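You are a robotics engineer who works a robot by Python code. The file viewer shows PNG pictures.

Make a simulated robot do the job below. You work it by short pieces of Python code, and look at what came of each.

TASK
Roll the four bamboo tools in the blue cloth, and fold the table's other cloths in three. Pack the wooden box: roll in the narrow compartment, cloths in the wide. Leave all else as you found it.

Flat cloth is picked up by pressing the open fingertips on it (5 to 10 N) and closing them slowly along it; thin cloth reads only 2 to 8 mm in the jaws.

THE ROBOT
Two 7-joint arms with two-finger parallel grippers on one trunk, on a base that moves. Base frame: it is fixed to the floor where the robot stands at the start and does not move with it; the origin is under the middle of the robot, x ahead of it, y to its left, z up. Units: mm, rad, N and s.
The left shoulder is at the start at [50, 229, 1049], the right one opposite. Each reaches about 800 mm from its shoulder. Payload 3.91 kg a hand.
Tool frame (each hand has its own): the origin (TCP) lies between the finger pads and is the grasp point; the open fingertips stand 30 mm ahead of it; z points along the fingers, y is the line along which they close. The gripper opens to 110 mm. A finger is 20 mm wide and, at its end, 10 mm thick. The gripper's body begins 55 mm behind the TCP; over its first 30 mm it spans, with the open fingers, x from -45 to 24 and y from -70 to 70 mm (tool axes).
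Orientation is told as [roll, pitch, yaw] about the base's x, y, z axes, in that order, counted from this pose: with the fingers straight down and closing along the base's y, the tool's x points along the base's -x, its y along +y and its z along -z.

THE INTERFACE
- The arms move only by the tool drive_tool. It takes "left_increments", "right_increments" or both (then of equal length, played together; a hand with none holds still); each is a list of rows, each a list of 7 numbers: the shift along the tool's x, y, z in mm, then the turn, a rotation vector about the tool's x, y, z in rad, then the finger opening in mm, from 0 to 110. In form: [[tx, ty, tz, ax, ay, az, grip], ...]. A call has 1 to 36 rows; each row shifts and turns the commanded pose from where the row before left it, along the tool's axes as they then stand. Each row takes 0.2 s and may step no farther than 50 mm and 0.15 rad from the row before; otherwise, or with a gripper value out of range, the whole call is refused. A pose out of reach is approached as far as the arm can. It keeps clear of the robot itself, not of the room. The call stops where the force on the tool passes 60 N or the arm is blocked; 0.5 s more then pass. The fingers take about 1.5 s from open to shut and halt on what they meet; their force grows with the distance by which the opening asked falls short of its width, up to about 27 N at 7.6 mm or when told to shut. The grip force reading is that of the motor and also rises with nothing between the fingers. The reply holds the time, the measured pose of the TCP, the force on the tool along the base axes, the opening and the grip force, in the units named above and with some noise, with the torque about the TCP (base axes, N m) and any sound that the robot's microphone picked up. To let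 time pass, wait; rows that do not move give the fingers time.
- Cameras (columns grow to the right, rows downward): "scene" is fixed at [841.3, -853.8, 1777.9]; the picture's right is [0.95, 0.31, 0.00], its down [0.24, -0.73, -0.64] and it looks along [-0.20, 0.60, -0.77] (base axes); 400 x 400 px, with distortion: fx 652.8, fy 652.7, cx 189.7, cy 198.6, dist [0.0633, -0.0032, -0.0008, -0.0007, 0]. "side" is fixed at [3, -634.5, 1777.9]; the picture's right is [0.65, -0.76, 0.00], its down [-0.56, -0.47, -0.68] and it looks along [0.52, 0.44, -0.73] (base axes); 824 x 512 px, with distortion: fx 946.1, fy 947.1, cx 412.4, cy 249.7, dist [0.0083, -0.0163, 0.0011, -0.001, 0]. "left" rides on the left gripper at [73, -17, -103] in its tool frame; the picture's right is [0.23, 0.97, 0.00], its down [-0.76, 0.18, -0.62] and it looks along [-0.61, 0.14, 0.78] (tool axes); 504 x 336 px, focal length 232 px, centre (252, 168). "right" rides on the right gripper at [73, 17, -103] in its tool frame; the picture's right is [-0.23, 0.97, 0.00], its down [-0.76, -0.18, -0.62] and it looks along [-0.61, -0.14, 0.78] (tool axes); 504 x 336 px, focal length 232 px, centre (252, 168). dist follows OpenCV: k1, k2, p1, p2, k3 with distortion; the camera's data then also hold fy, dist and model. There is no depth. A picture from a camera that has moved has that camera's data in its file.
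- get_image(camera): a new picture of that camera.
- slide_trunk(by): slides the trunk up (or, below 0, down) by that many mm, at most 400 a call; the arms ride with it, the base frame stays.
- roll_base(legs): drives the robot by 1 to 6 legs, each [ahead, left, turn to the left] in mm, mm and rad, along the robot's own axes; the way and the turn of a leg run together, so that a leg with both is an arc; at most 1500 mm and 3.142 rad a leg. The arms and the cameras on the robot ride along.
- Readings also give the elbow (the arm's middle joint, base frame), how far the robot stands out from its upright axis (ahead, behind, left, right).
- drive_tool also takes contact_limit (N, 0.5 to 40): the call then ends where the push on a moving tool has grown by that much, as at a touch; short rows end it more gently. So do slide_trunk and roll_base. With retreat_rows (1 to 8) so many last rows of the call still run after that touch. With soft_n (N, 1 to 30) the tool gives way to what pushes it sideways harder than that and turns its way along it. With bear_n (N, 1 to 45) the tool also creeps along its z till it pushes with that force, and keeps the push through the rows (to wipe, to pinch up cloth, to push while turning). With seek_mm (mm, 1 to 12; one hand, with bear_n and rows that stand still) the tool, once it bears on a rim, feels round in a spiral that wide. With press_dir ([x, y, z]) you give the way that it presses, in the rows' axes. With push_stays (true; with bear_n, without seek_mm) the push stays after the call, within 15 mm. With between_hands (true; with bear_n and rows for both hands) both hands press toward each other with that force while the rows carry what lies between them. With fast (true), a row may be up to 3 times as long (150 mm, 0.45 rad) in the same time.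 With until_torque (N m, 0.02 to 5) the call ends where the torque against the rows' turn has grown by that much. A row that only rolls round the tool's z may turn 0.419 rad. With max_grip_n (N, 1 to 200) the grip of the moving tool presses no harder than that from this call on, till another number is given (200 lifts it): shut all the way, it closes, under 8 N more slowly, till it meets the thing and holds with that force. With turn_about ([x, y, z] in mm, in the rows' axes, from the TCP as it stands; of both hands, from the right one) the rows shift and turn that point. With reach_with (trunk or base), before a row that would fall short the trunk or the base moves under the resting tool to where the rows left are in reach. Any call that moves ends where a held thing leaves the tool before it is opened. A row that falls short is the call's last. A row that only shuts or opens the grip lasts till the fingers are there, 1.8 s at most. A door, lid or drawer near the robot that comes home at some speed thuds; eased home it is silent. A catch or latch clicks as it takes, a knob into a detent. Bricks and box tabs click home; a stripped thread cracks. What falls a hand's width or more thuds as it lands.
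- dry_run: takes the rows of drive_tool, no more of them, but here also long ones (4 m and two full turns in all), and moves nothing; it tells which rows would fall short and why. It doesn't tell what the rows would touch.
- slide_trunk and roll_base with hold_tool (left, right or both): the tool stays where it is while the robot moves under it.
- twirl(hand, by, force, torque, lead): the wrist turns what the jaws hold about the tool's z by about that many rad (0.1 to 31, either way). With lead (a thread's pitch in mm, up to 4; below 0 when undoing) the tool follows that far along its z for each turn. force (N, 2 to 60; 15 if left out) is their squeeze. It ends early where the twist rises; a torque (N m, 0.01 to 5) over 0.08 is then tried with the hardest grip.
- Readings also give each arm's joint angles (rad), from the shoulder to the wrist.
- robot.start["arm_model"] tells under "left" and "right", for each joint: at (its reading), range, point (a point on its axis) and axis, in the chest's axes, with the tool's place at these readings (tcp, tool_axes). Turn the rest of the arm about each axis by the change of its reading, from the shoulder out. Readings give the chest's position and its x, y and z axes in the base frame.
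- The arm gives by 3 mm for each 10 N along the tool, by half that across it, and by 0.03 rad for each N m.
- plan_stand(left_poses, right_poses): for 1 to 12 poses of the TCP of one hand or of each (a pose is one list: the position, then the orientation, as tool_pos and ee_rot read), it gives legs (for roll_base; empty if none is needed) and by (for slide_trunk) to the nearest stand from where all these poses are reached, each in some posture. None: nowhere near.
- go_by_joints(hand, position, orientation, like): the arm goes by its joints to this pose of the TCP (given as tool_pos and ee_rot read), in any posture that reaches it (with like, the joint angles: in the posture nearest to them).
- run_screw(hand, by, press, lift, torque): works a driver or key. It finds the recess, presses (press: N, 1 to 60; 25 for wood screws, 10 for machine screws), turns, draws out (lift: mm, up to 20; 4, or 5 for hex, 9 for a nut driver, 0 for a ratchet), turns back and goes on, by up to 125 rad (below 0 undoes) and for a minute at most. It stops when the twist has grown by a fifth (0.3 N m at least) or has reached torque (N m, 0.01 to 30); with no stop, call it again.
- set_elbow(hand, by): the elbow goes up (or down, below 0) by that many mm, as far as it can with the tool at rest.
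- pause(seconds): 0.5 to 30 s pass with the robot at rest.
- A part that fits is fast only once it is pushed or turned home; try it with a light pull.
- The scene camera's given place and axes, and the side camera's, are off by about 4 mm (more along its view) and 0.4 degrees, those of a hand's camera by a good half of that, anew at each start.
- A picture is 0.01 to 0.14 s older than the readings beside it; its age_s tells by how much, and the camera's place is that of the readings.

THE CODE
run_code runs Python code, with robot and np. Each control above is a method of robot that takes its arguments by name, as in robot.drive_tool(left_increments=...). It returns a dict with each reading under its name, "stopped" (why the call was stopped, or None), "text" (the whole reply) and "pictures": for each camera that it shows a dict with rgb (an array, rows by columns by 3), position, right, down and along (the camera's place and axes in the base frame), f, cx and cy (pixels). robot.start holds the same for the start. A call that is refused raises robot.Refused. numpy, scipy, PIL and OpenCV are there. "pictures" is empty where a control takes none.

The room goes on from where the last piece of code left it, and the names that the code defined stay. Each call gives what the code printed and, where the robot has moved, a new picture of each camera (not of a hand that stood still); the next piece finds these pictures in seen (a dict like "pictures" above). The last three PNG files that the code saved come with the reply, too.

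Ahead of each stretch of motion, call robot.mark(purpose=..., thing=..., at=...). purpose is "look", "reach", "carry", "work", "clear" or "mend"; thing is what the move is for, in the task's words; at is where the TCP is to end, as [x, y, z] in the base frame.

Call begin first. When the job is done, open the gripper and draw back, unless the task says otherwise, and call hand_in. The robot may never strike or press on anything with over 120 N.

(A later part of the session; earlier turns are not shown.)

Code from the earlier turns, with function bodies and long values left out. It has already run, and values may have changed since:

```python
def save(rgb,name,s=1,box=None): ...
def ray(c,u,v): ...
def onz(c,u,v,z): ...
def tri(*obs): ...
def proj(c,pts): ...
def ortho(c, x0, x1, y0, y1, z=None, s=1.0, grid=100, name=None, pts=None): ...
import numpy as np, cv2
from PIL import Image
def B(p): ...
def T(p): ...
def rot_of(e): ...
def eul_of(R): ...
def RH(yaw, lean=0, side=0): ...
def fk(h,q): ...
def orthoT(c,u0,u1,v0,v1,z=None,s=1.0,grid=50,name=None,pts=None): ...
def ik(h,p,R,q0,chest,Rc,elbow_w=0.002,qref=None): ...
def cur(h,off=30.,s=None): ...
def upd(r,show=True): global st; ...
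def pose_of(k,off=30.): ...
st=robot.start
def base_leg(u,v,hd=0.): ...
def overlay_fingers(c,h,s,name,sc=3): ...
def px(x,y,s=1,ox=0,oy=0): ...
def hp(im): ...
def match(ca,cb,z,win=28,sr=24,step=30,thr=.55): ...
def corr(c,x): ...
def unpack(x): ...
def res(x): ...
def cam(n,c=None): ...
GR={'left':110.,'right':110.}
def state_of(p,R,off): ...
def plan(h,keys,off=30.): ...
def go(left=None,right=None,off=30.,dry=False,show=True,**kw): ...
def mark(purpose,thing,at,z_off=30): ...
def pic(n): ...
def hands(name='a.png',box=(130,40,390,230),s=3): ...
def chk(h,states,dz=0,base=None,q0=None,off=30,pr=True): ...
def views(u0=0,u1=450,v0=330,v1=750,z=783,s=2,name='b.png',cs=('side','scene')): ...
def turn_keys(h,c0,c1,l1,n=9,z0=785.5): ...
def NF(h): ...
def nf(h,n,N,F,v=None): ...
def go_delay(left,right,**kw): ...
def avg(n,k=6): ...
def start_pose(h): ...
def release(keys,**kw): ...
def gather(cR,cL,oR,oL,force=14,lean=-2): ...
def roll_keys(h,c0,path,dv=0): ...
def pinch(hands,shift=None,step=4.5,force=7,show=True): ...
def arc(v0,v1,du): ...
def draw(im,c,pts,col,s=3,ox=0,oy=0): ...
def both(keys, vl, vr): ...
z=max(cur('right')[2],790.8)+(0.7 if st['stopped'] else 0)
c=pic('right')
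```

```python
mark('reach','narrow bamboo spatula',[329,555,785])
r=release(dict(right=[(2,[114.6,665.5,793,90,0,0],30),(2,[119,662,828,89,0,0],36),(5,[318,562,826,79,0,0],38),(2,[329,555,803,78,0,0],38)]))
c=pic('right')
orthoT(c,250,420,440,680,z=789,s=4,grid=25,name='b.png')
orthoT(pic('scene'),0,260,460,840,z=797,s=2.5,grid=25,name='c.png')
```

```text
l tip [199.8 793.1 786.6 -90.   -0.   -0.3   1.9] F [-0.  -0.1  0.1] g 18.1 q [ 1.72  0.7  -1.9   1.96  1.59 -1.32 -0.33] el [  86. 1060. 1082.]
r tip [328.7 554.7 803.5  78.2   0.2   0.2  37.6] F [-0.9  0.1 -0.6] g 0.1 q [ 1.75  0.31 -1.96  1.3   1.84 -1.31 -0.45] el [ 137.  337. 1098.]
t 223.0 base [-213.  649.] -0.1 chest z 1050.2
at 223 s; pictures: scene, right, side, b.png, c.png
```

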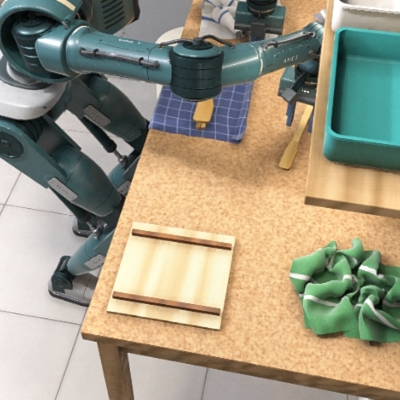

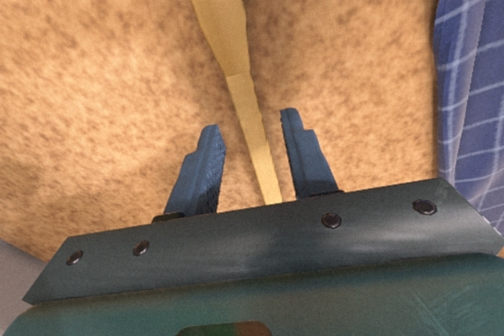

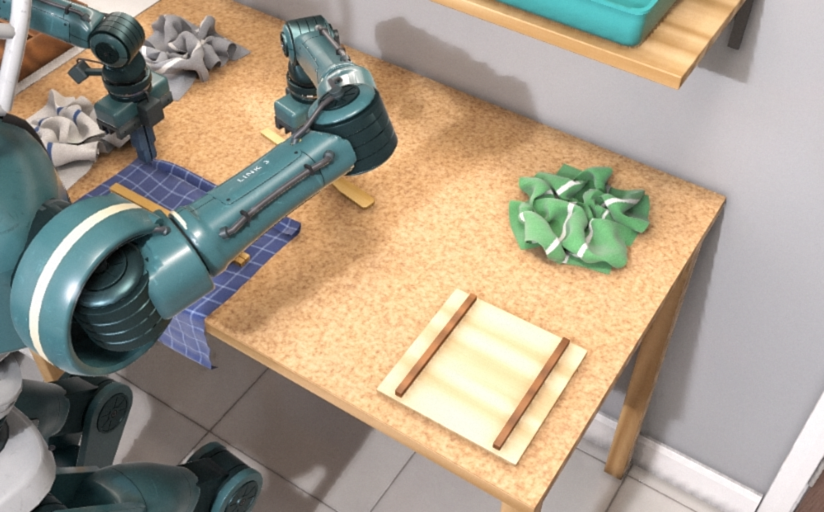

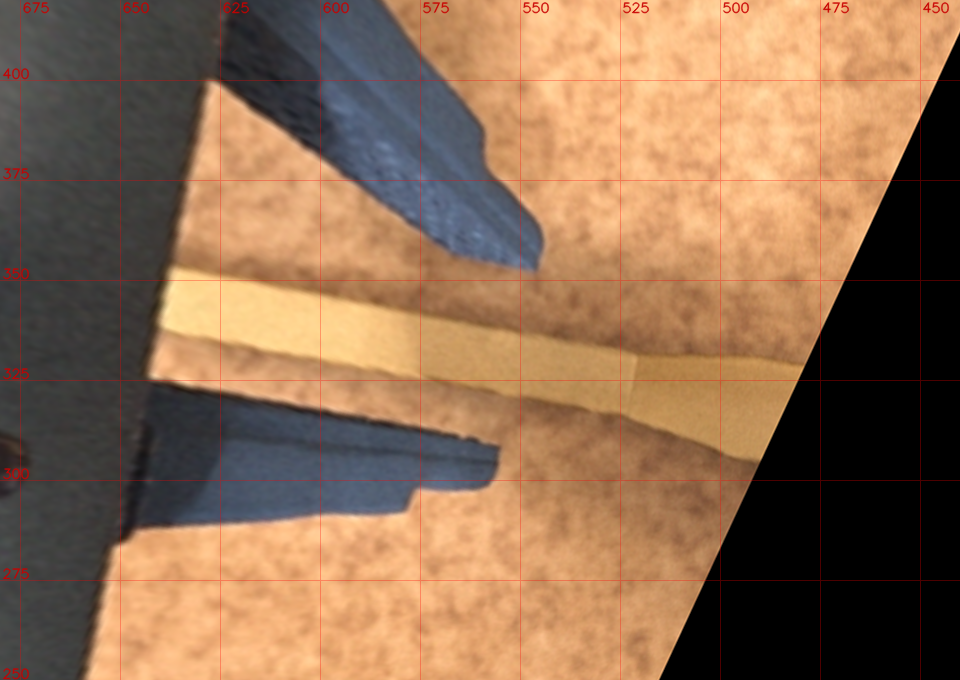

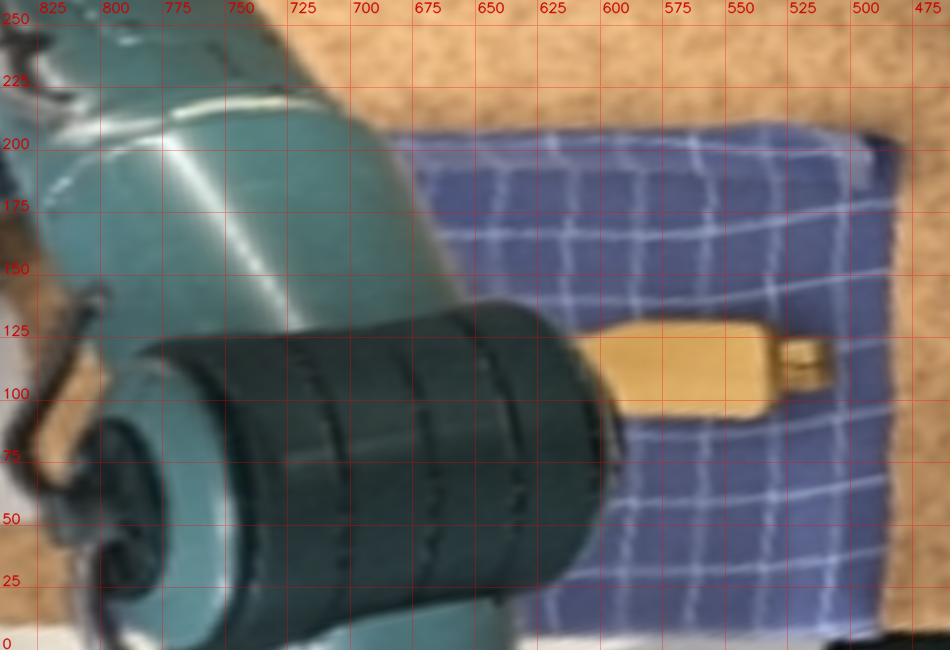

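```python
go(right=[(3,[328.8,555,783.8,79.7,0,0],34),(1,None,22),(1,None,9),(3,None,9)])
if 11<st['right_opening']<19:
    mark('carry','narrow bamboo spatula',[114,650,802])
    go(right=[(3,[318,559,830,80,0,0],9),(5,[160,622,838,87,0,0],9),(4,[114,650,810,90,0,0],9)])
    go(right=[(4,[114,650,798,90,0,0],9)],contact_limit=2.5)
```

```text
l tip [199.8 793.1 786.5 -90.   -0.   -0.2   1.9] F [-0.  -0.2  0.4] g 18.4 q [ 1.72  0.7  -1.9   1.96  1.59 -1.32 -0.33] el [  86. 1060. 1082.]
r tip [328.4 555.  784.   79.5  -0.3   0.2  15.1] F [-0.6 -0.  -0.4] g 17.9 q [ 1.72  0.31 -1.97  1.3   1.8  -1.27 -0.46] el [ 138.  337. 1087.]
t 225.3 base [-213.  649.] -0.1 chest z 1050.2
l tip [199.9 793.  786.5 -90.   -0.   -0.2   1.9] F [-0.1  0.   0.3] g 18.0 q [ 1.72  0.7  -1.9   1.96  1.59 -1.32 -0.33] el [  86. 1060. 1082.]
r tip [114.  650.7 809.5  90.   -0.1   0.2  15.1] F [-0.6 -0.  -1. ] g 18.2 q [ 1.87  0.21 -1.92  2.    1.74 -1.2   0.14] el [ 135.  371. 1136.]
t 228.2 base [-213.  649.] -0.1 chest z 1050.7
STOPPED: stopped in row 4 (right hand): the force on the tool changed by as much as was asked; the commanded pose now lies on the row's line, as far along as the tool got
l tip [199.8 793.1 786.5 -90.   -0.   -0.2   1.9] F [-0.1 -0.1  0.7] g 18.3 q [ 1.72  0.7  -1.9   1.96  1.59 -1.32 -0.33] el [  86. 1060. 1082.]
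r tip [114.3 649.7 800.4  90.   -0.1   0.2  15.1] F [-0.2 -0.4  0.1] g 18.1 q [ 1.86  0.2  -1.93  2.    1.71 -1.19  0.15] el [ 136.  372. 1130.]
t 229.6 base [-213.  649.] -0.1 chest z 1050.6
at 230 s; pictures: scene, right, side
```

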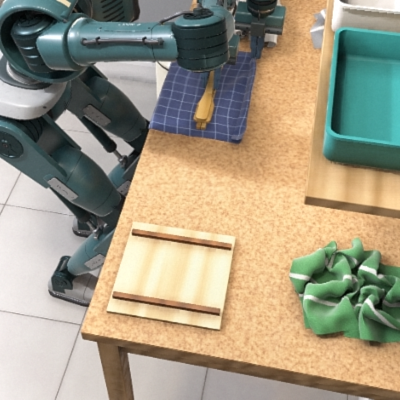

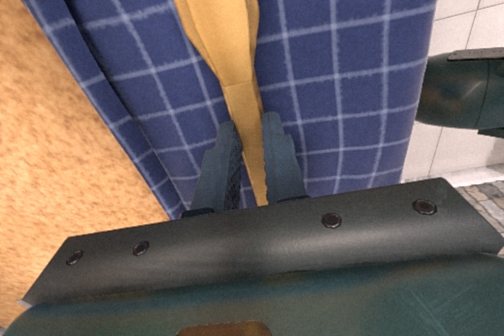

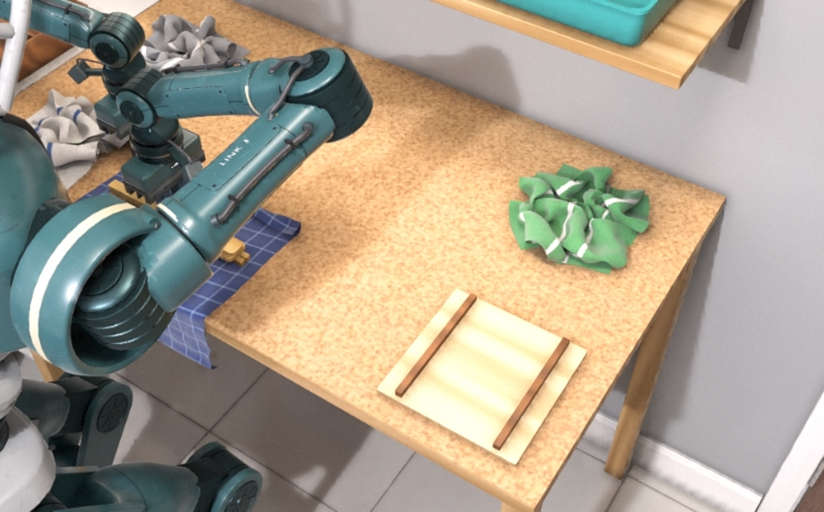

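```python
mark('reach','blue cloth',[205,512,800])
r=release(dict(right=[(2,[114.3,649.7,802,90,0,0],28),(2,[120,643,836,90,0,0],32),(5,[200,520,830,90,0,0],32),(2,[205,512,803,90,0,0],32)]))
c=pic('right')
save(c['rgb'],'a.png',2)
orthoT(c,60,260,460,640,z=784,s=4,grid=25,name='b.png')
orthoT(pic('left'),60,260,660,850,z=784,s=4,grid=25,name='c.png')
```

```text
l tip [199.8 793.1 786.8 -90.   -0.   -0.2   1.9] F [-0.1  0.   0.3] g 18.2 q [ 1.72  0.7  -1.9   1.96  1.59 -1.32 -0.33] el [  86. 1060. 1082.]
r tip [204.5 512.1 802.6  90.   -0.2   0.1  33.2] F [-0.6 -0.4 -0.5] g 0.1 q [ 1.85  0.63 -2.    1.94  1.69 -1.25 -0.33] el [  93.  249. 1115.]
t 232.5 base [-213.  649.] -0.1 chest z 1050.4
at 233 s; pictures: scene, right, side, a.png, b.png, c.png
```

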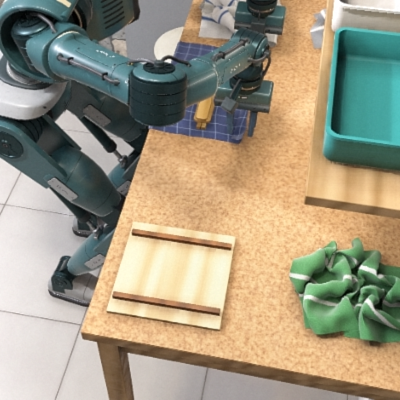

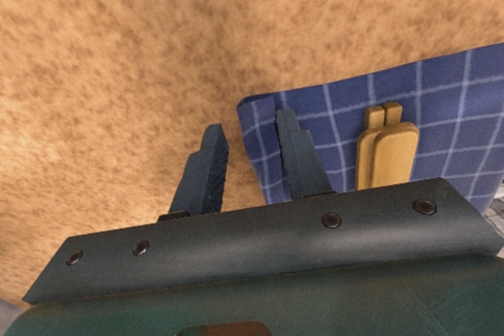

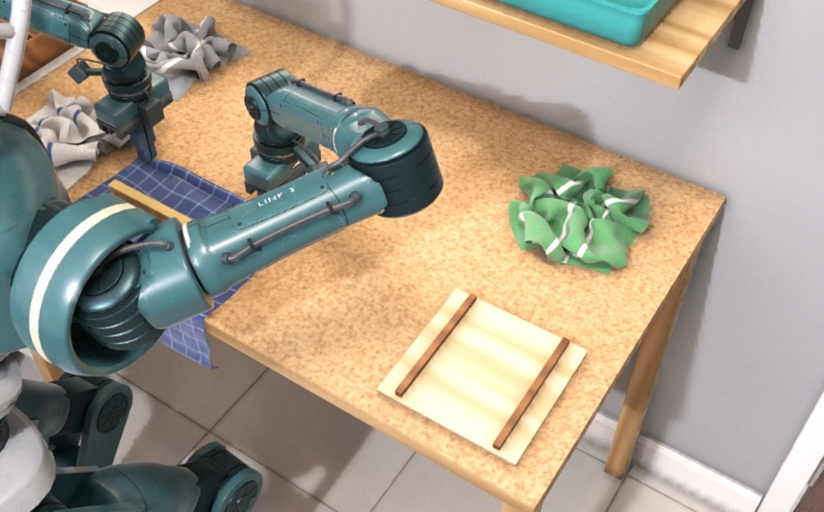

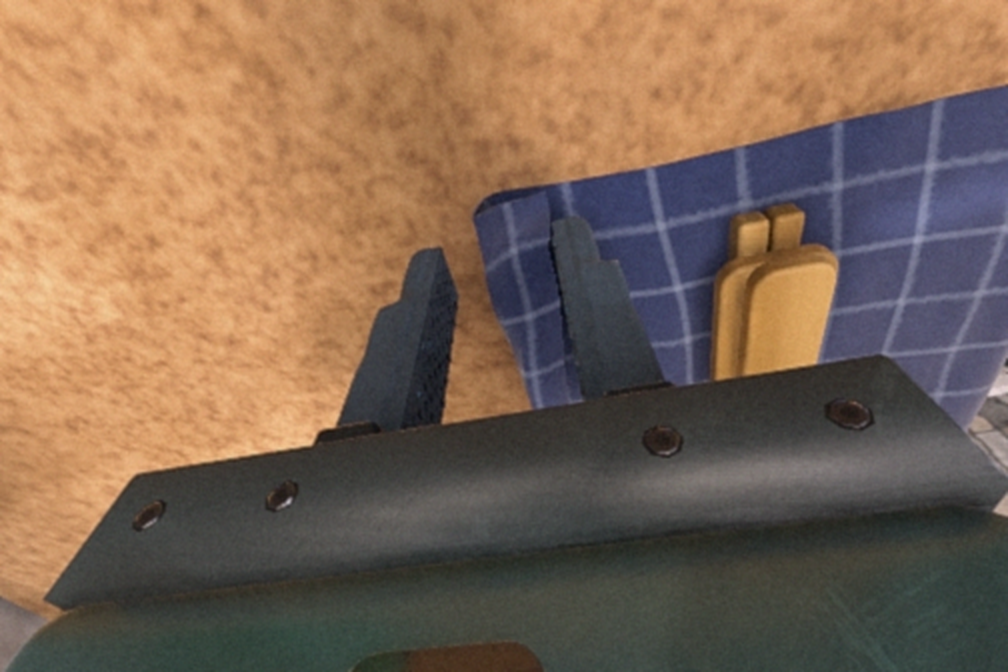

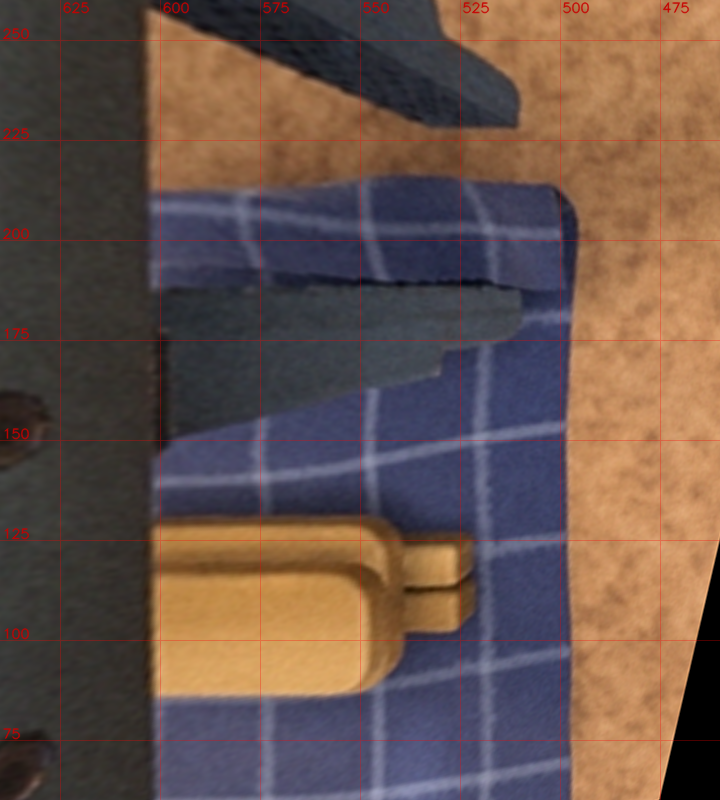

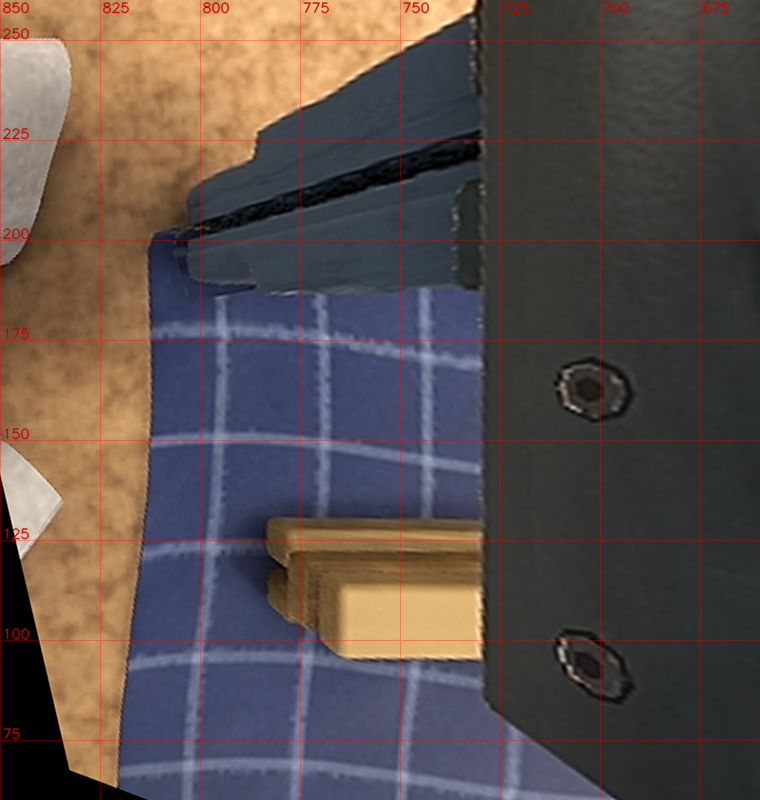

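```python
go(right=[(2,[213,514,790,90,0,0],31)],show=False)
go(right=[(1,[213,514,786,90,0,0],31),(2,None,31)],bear_n=7,show=False)
pinch(['right'],shift={'right':(-12,0)})
hands('a.png')
```

```text
l tip [199.7 793.1 786.8 -90.   -0.   -0.2   1.9] F [-0.1 -0.4  0.2] g 18.4 q [ 1.72  0.7  -1.9   1.96  1.59 -1.32 -0.33] el [  86. 1060. 1082.]
r tip [203.  514.3 783.2  89.9  -0.2   0.1   8. ] F [ 2.3 -0.3  6.9] g 4.2 q [ 1.81  0.61 -2.01  1.93  1.65 -1.22 -0.3 ] el [  97.  252. 1104.]
t 236.8 base [-213.  649.] -0.1 chest z 1050.3
at 237 s; pictures: scene, right, side, a.png
```

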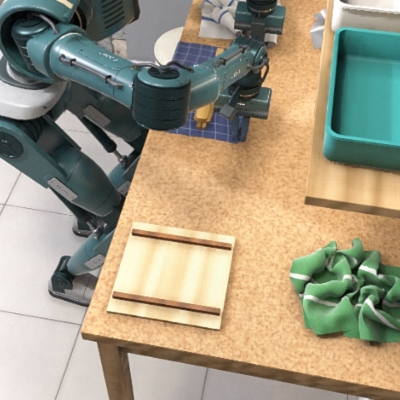

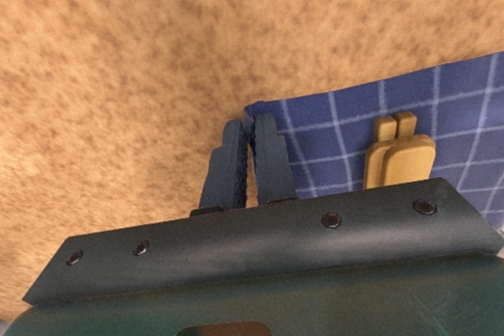

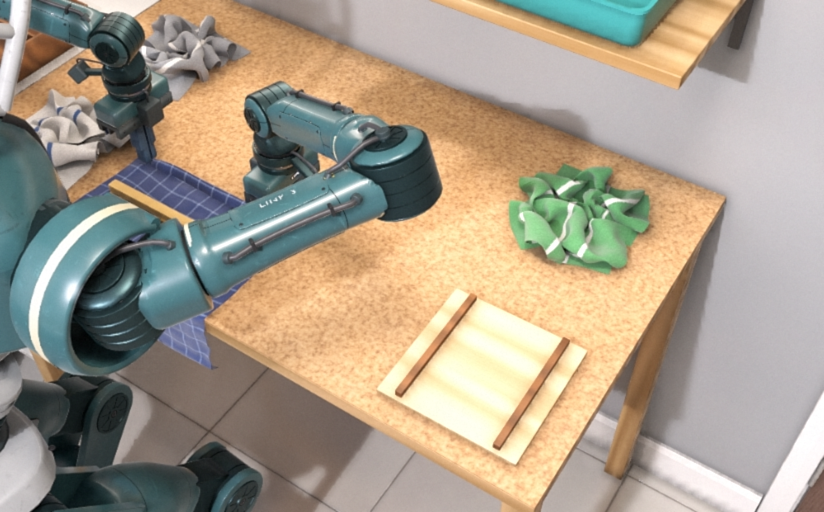

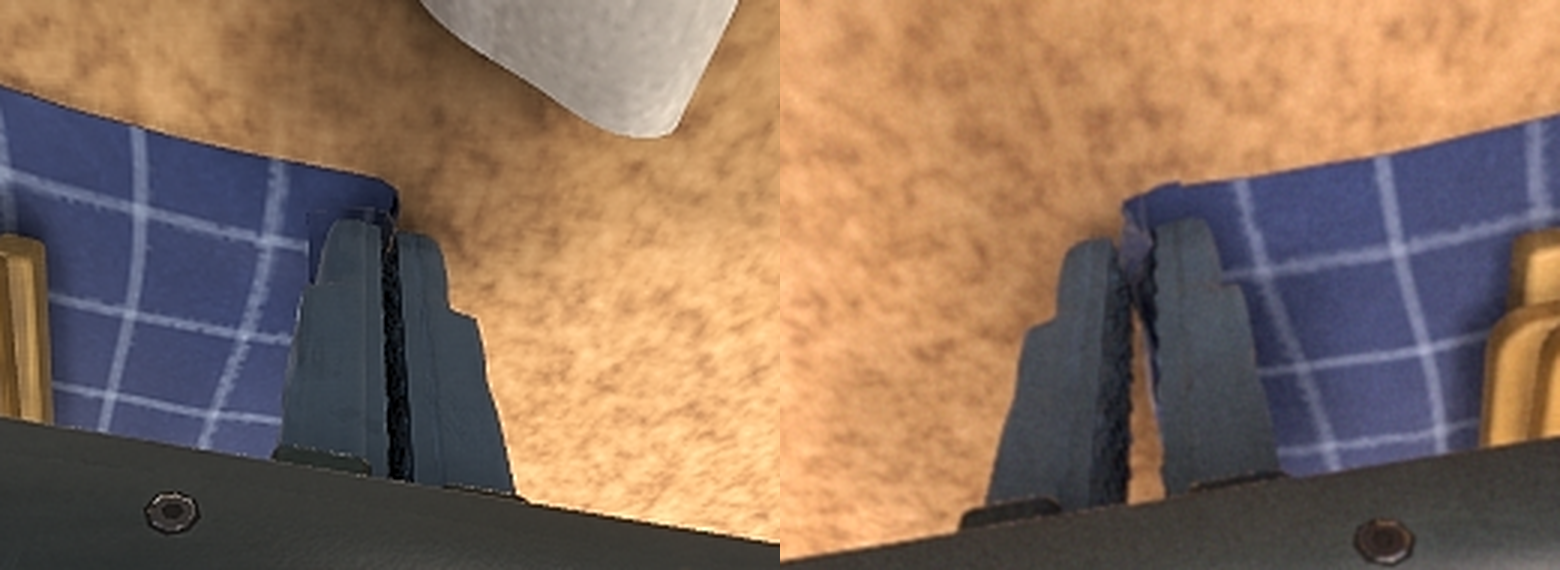

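```python
r=robot.get_image(camera='right');print(r['text'][:1500])
hands('a.png')
```

```text
taken
at 237 s; pictures: a.png
```

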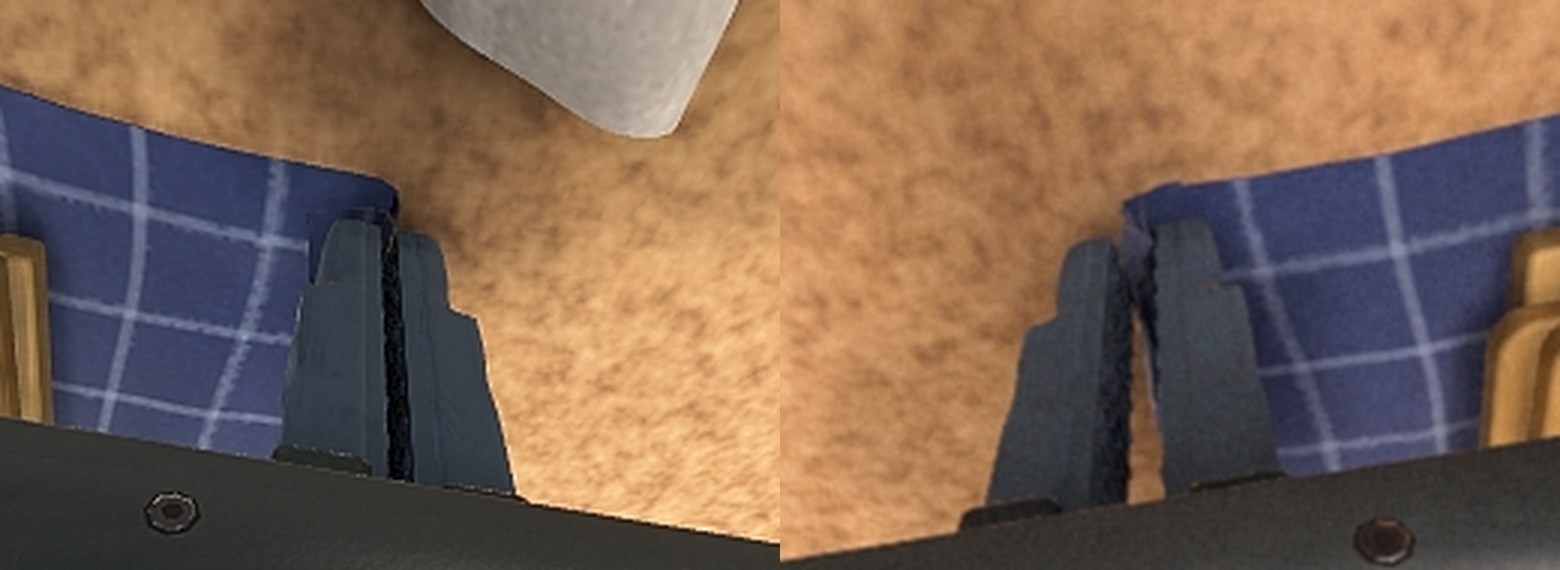

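```python
GR['right']=0.
go(right=[(2,None,0),(2,[203,514,786.5,90,0,0],0)])
hands('a.png')
```

```text
l tip [199.8 793.2 786.9 -90.   -0.1  -0.2   1.9] F [-0.1 -0.6  0.7] g 18.9 q [ 1.72  0.7  -1.9   1.96  1.59 -1.32 -0.33] el [  86. 1060. 1082.]
r tip [201.1 514.6 787.2  89.9   0.2  -0.2   2.3] F [-2.4 -0.4  2.8] g 22.2 q [ 1.81  0.62 -2.    1.94  1.66 -1.23 -0.31] el [  96.  250. 1105.]
t 238.2 base [-213.  649.] -0.1 chest z 1050.3
at 238 s; pictures: scene, right, side, a.png
```

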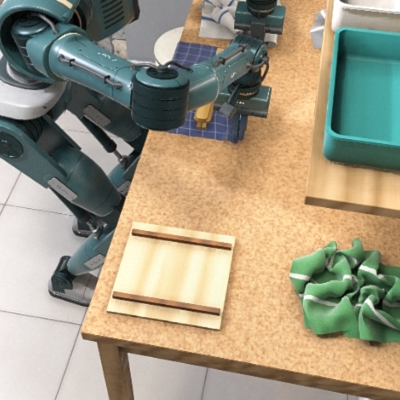

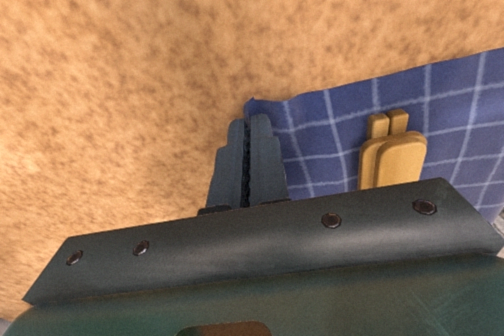

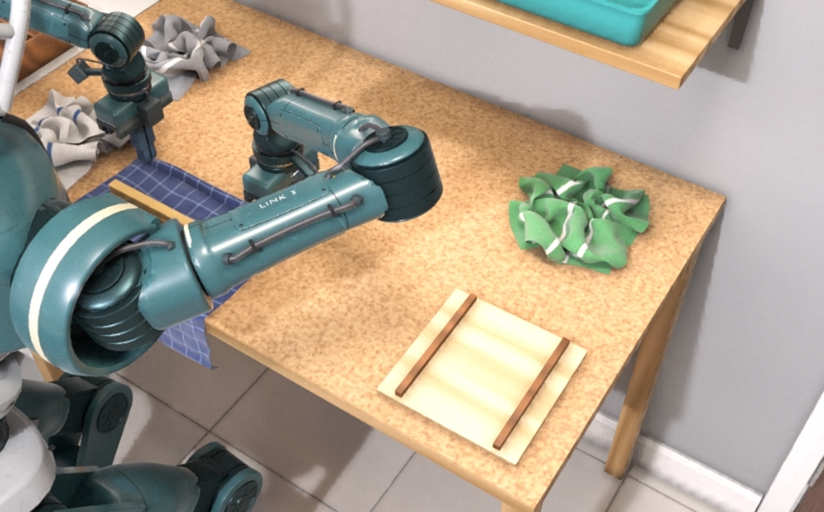

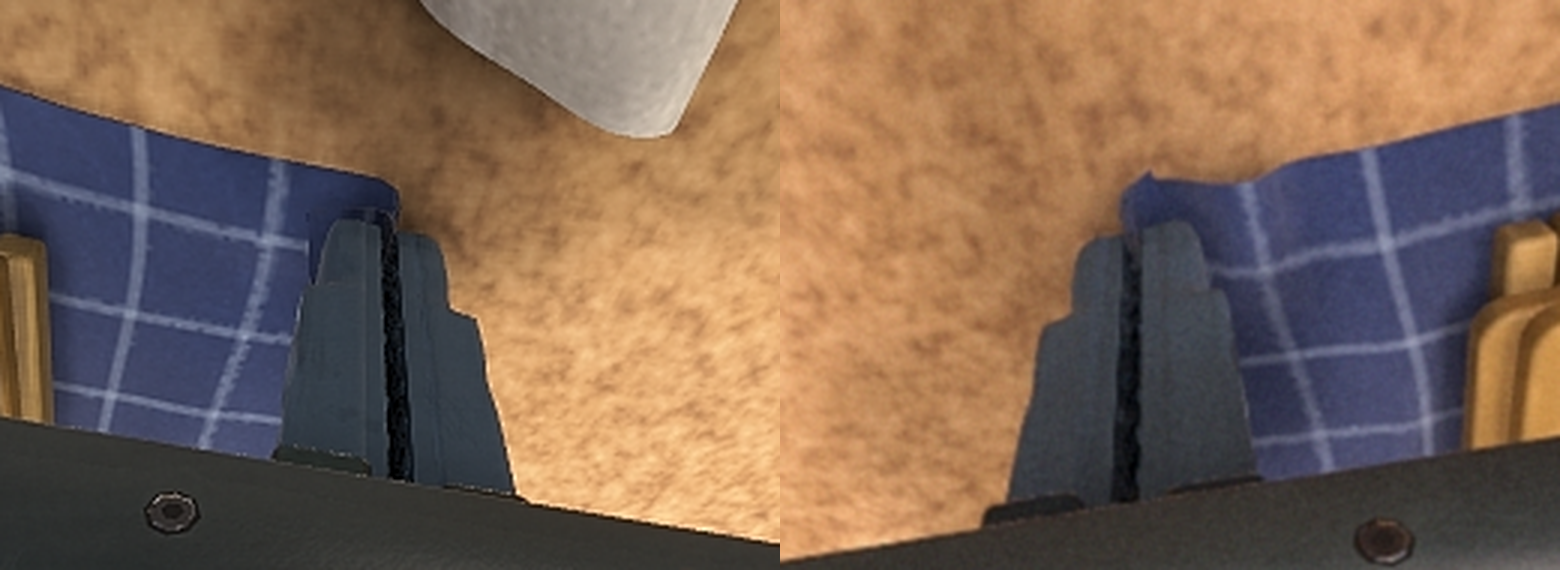

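```python
mark('work','blue cloth',[347,514,788])
go(left=[(10,[345,793,788,-90,0,0],0)],right=[(10,[347,514,789,90,0,0],0)])
orthoT(pic('scene'),-40,360,460,860,z=782,s=2.2,grid=25,name='b.png')
Image.fromarray(np.hstack([orthoT(pic('left'),160,380,680,860,z=784,s=3,grid=25),orthoT(pic('right'),160,380,460,640,z=784,s=3,grid=25)])).save('c.png')
```

```text
l tip [345.  792.8 788.3 -90.   -0.   -0.2   1.9] F [-0.9 -0.2  0.7] g 18.4 q [ 1.65  0.45 -1.85  1.27  1.71 -1.36 -0.77] el [ 128.  990. 1068.]
r tip [346.4 513.  789.1  89.9   0.   -0.    2.1] F [-2.2  0.8  1.7] g 22.1 q [ 1.7   0.39 -1.93  1.25  1.79 -1.32 -0.76] el [ 132.  316. 1080.]
t 240.7 base [-213.  649.] -0.1 chest z 1050.0
at 241 s; pictures: scene, right, left, side, b.png, c.png
```

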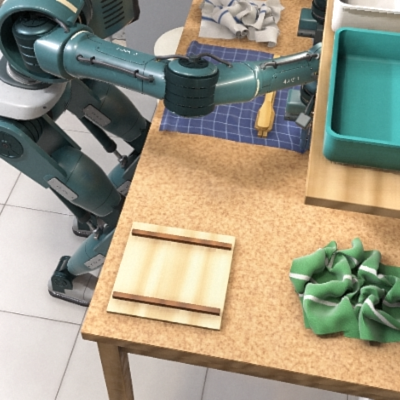

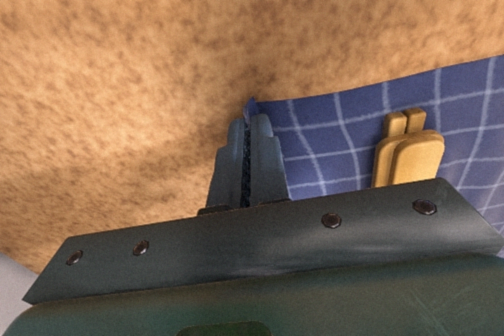

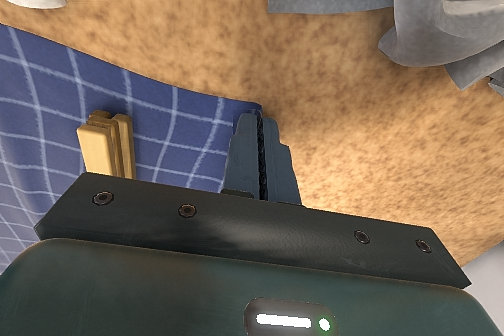

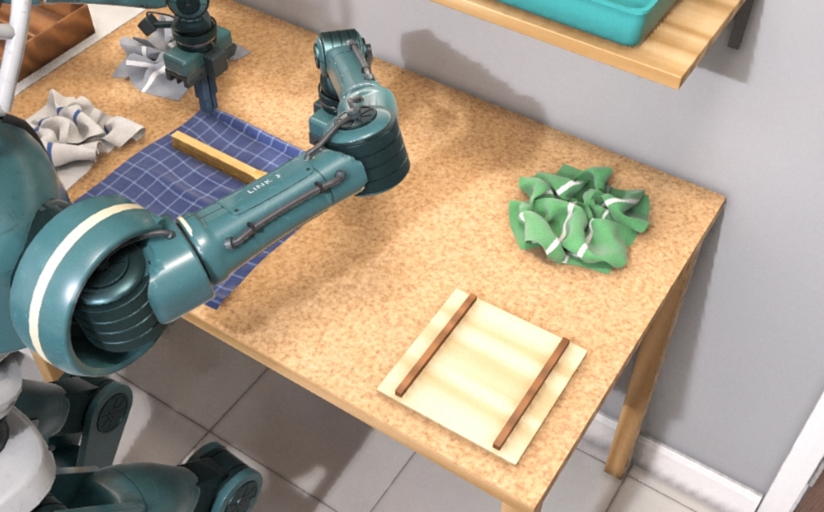

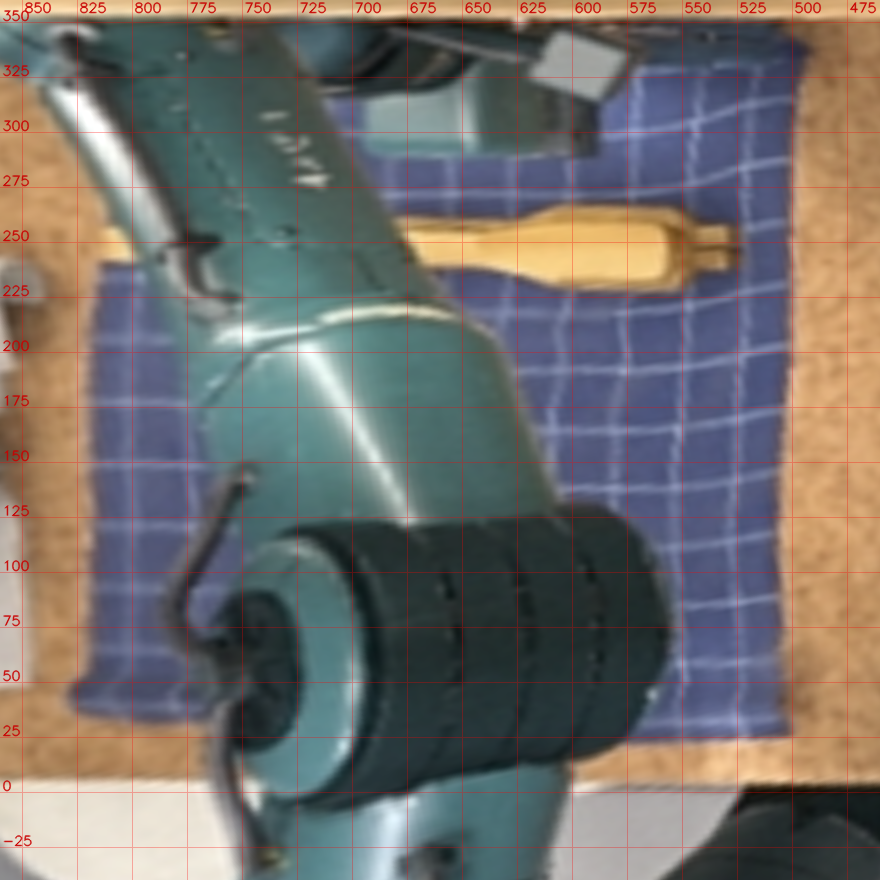

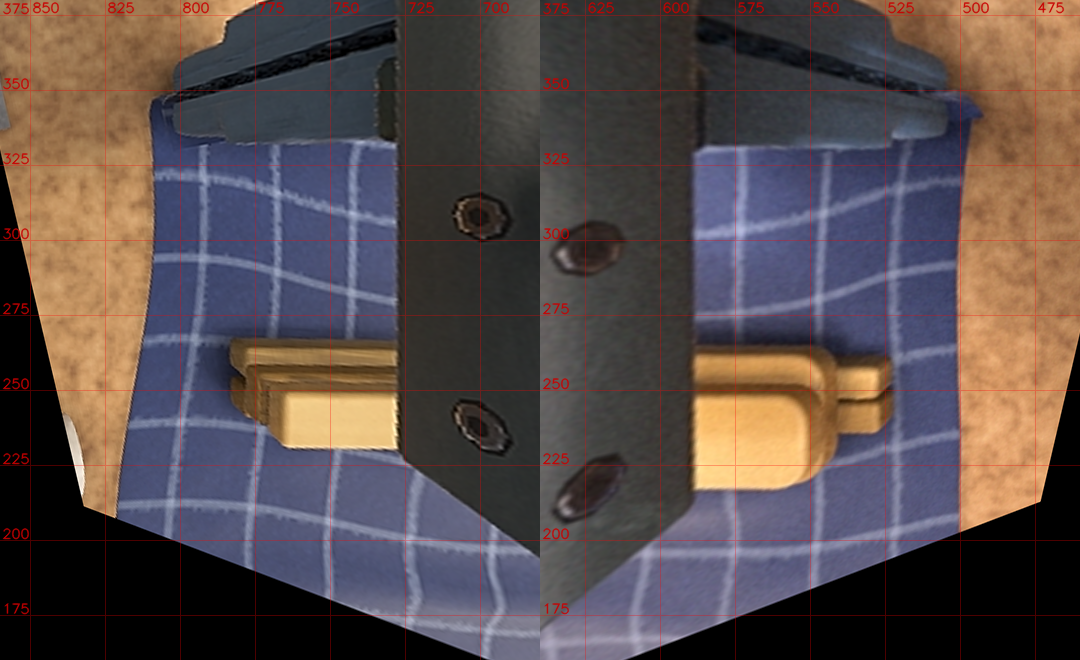

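```python
mark('work','blue cloth',[220,514,808])
L=[(3,[327,793,822,-90,0,0],0),(2,[292,793,844,-90,0,0],0),(2,[257,793,841,-90,0,0],0),(4,[229,793,806,-90,0,0],0)]
R=[(3,[327,513,824,90,0,0],0),(2,[289,513,848,90,0,0],0),(2,[251,513,845,90,0,0],0),(4,[220,513,809,90,0,0],0)]
go(left=L,right=R)
hands('a.png')
orthoT(pic('side'),100,400,460,860,z=795,s=2.5,grid=25,name='b.png')
```

```text
l tip [229.  793.4 805.3 -90.   -0.   -0.2   1.9] F [ 0.2 -0.1 -0.1] g 18.0 q [ 1.73  0.68 -1.86  1.85  1.64 -1.36 -0.42] el [  91. 1053. 1087.]
r tip [221.1 512.6 808.1  89.9   0.2  -0.1   2.1] F [ 0.   0.1 -0.6] g 21.4 q [ 1.83  0.61 -1.97  1.87  1.71 -1.28 -0.38] el [  96.  252. 1112.]
t 243.4 base [-213.  649.] -0.1 chest z 1051.6
at 243 s; pictures: scene, right, left, side, a.png, b.png
```

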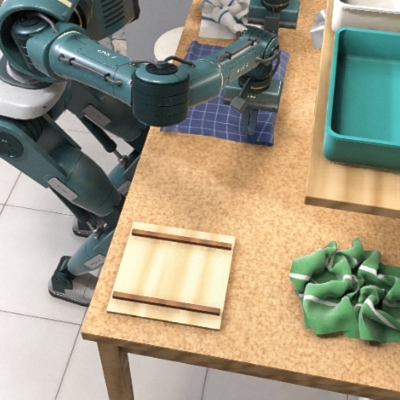

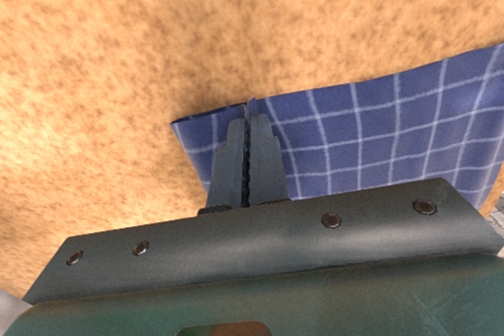

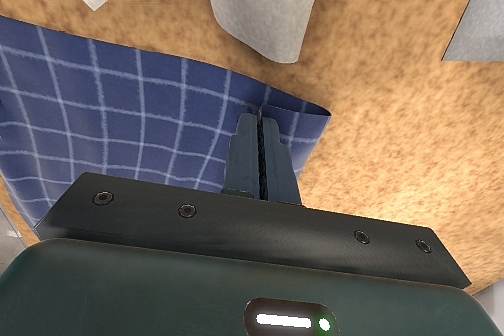

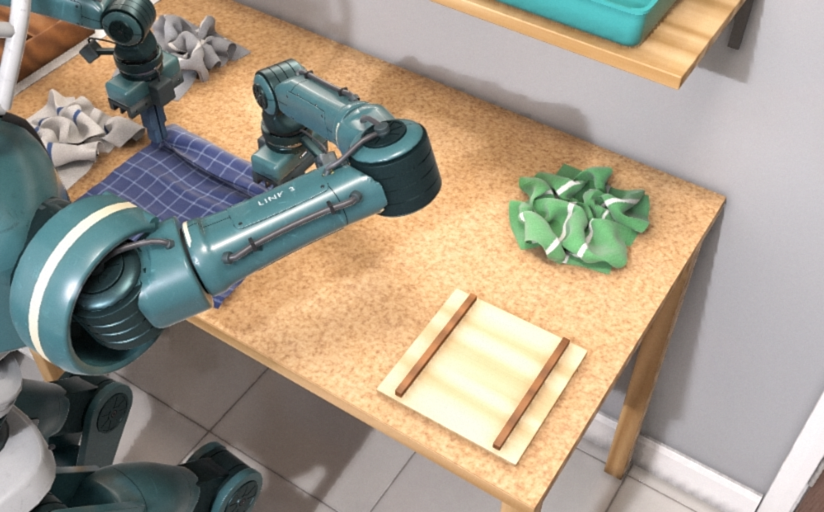

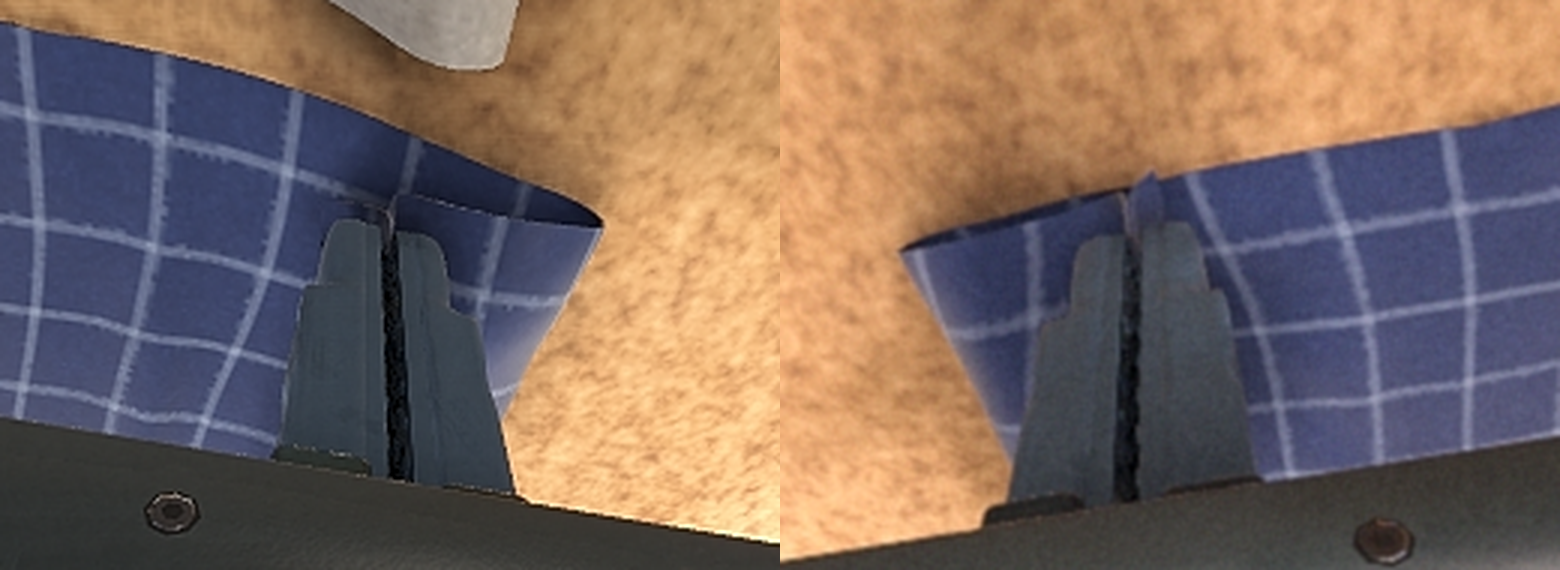

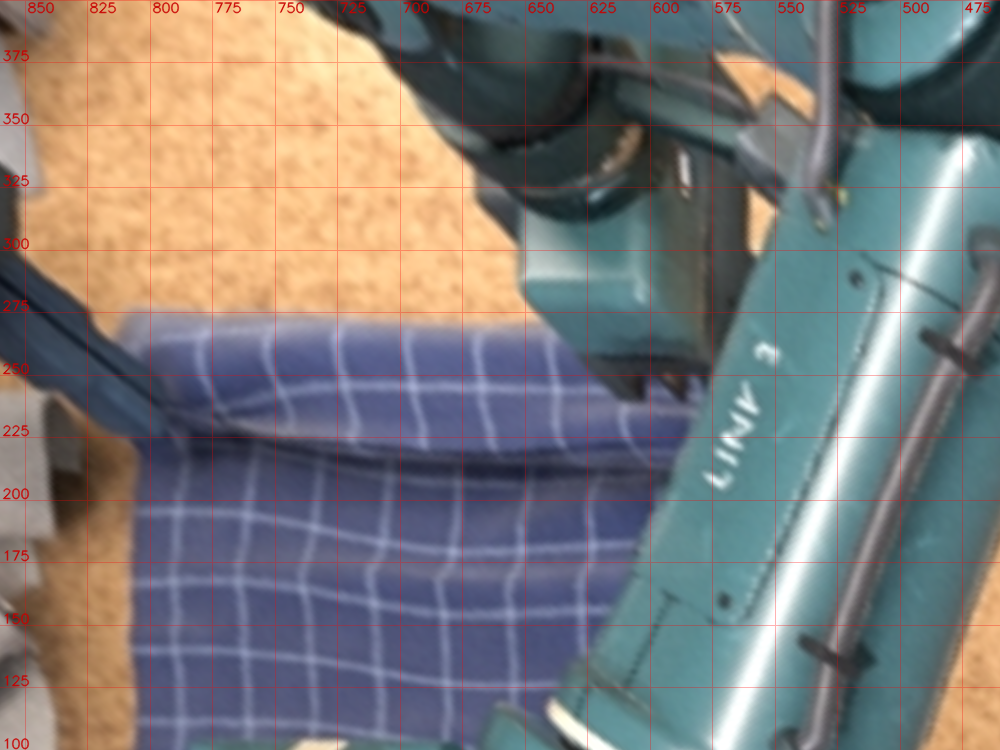

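```python
mark('reach','blue cloth',[38,521,800])
r=release(dict(left=[(3,[220,793,805,-90,0,0],22),(2,[195,794,832,-90,0,0],30),(4,[60,801,826,-90,0,0],34),(2,[42,802,803,-90,0,0],34)],
               right=[(3,[212,513,808,90,0,0],22),(2,[188,514,834,90,0,0],30),(4,[56,520,826,90,0,0],34),(2,[38,521,803,90,0,0],34)]))
Image.fromarray(np.hstack([orthoT(pic('left'),-20,200,700,880,z=783,s=3,grid=25),orthoT(pic('right'),-20,200,450,630,z=783,s=3,grid=25)])).save('c.png')
views(0,360,460,860,z=795,s=2)
```

```text
l tip [ 54.  800.8 818.8 -90.    0.2  -0.1  33.4] F [ 0.1 -0.1 -0.2] g 0.0 q [ 1.82  0.85 -1.88  2.51  1.57 -1.37  0.06] el [  52. 1094. 1100.]
r tip [ 42.7 521.1 814.   89.9  -0.   -0.2  33.6] F [-0.  -0.3 -0.7] g 0.1 q [ 1.92  0.66 -1.99  2.5   1.58 -1.23  0.21] el [  81.  239. 1132.]
t 245.9 base [-213.  649.] -0.1 chest z 1051.5
  >> left hand out of reach, approached as far as the arm can: row 10 (row 10: joint 4 at its end (1 is at the shoulder); short by 8.0 mm and 0.0 rad)
at 246 s; pictures: scene, right, left, side, c.png, b.png
```

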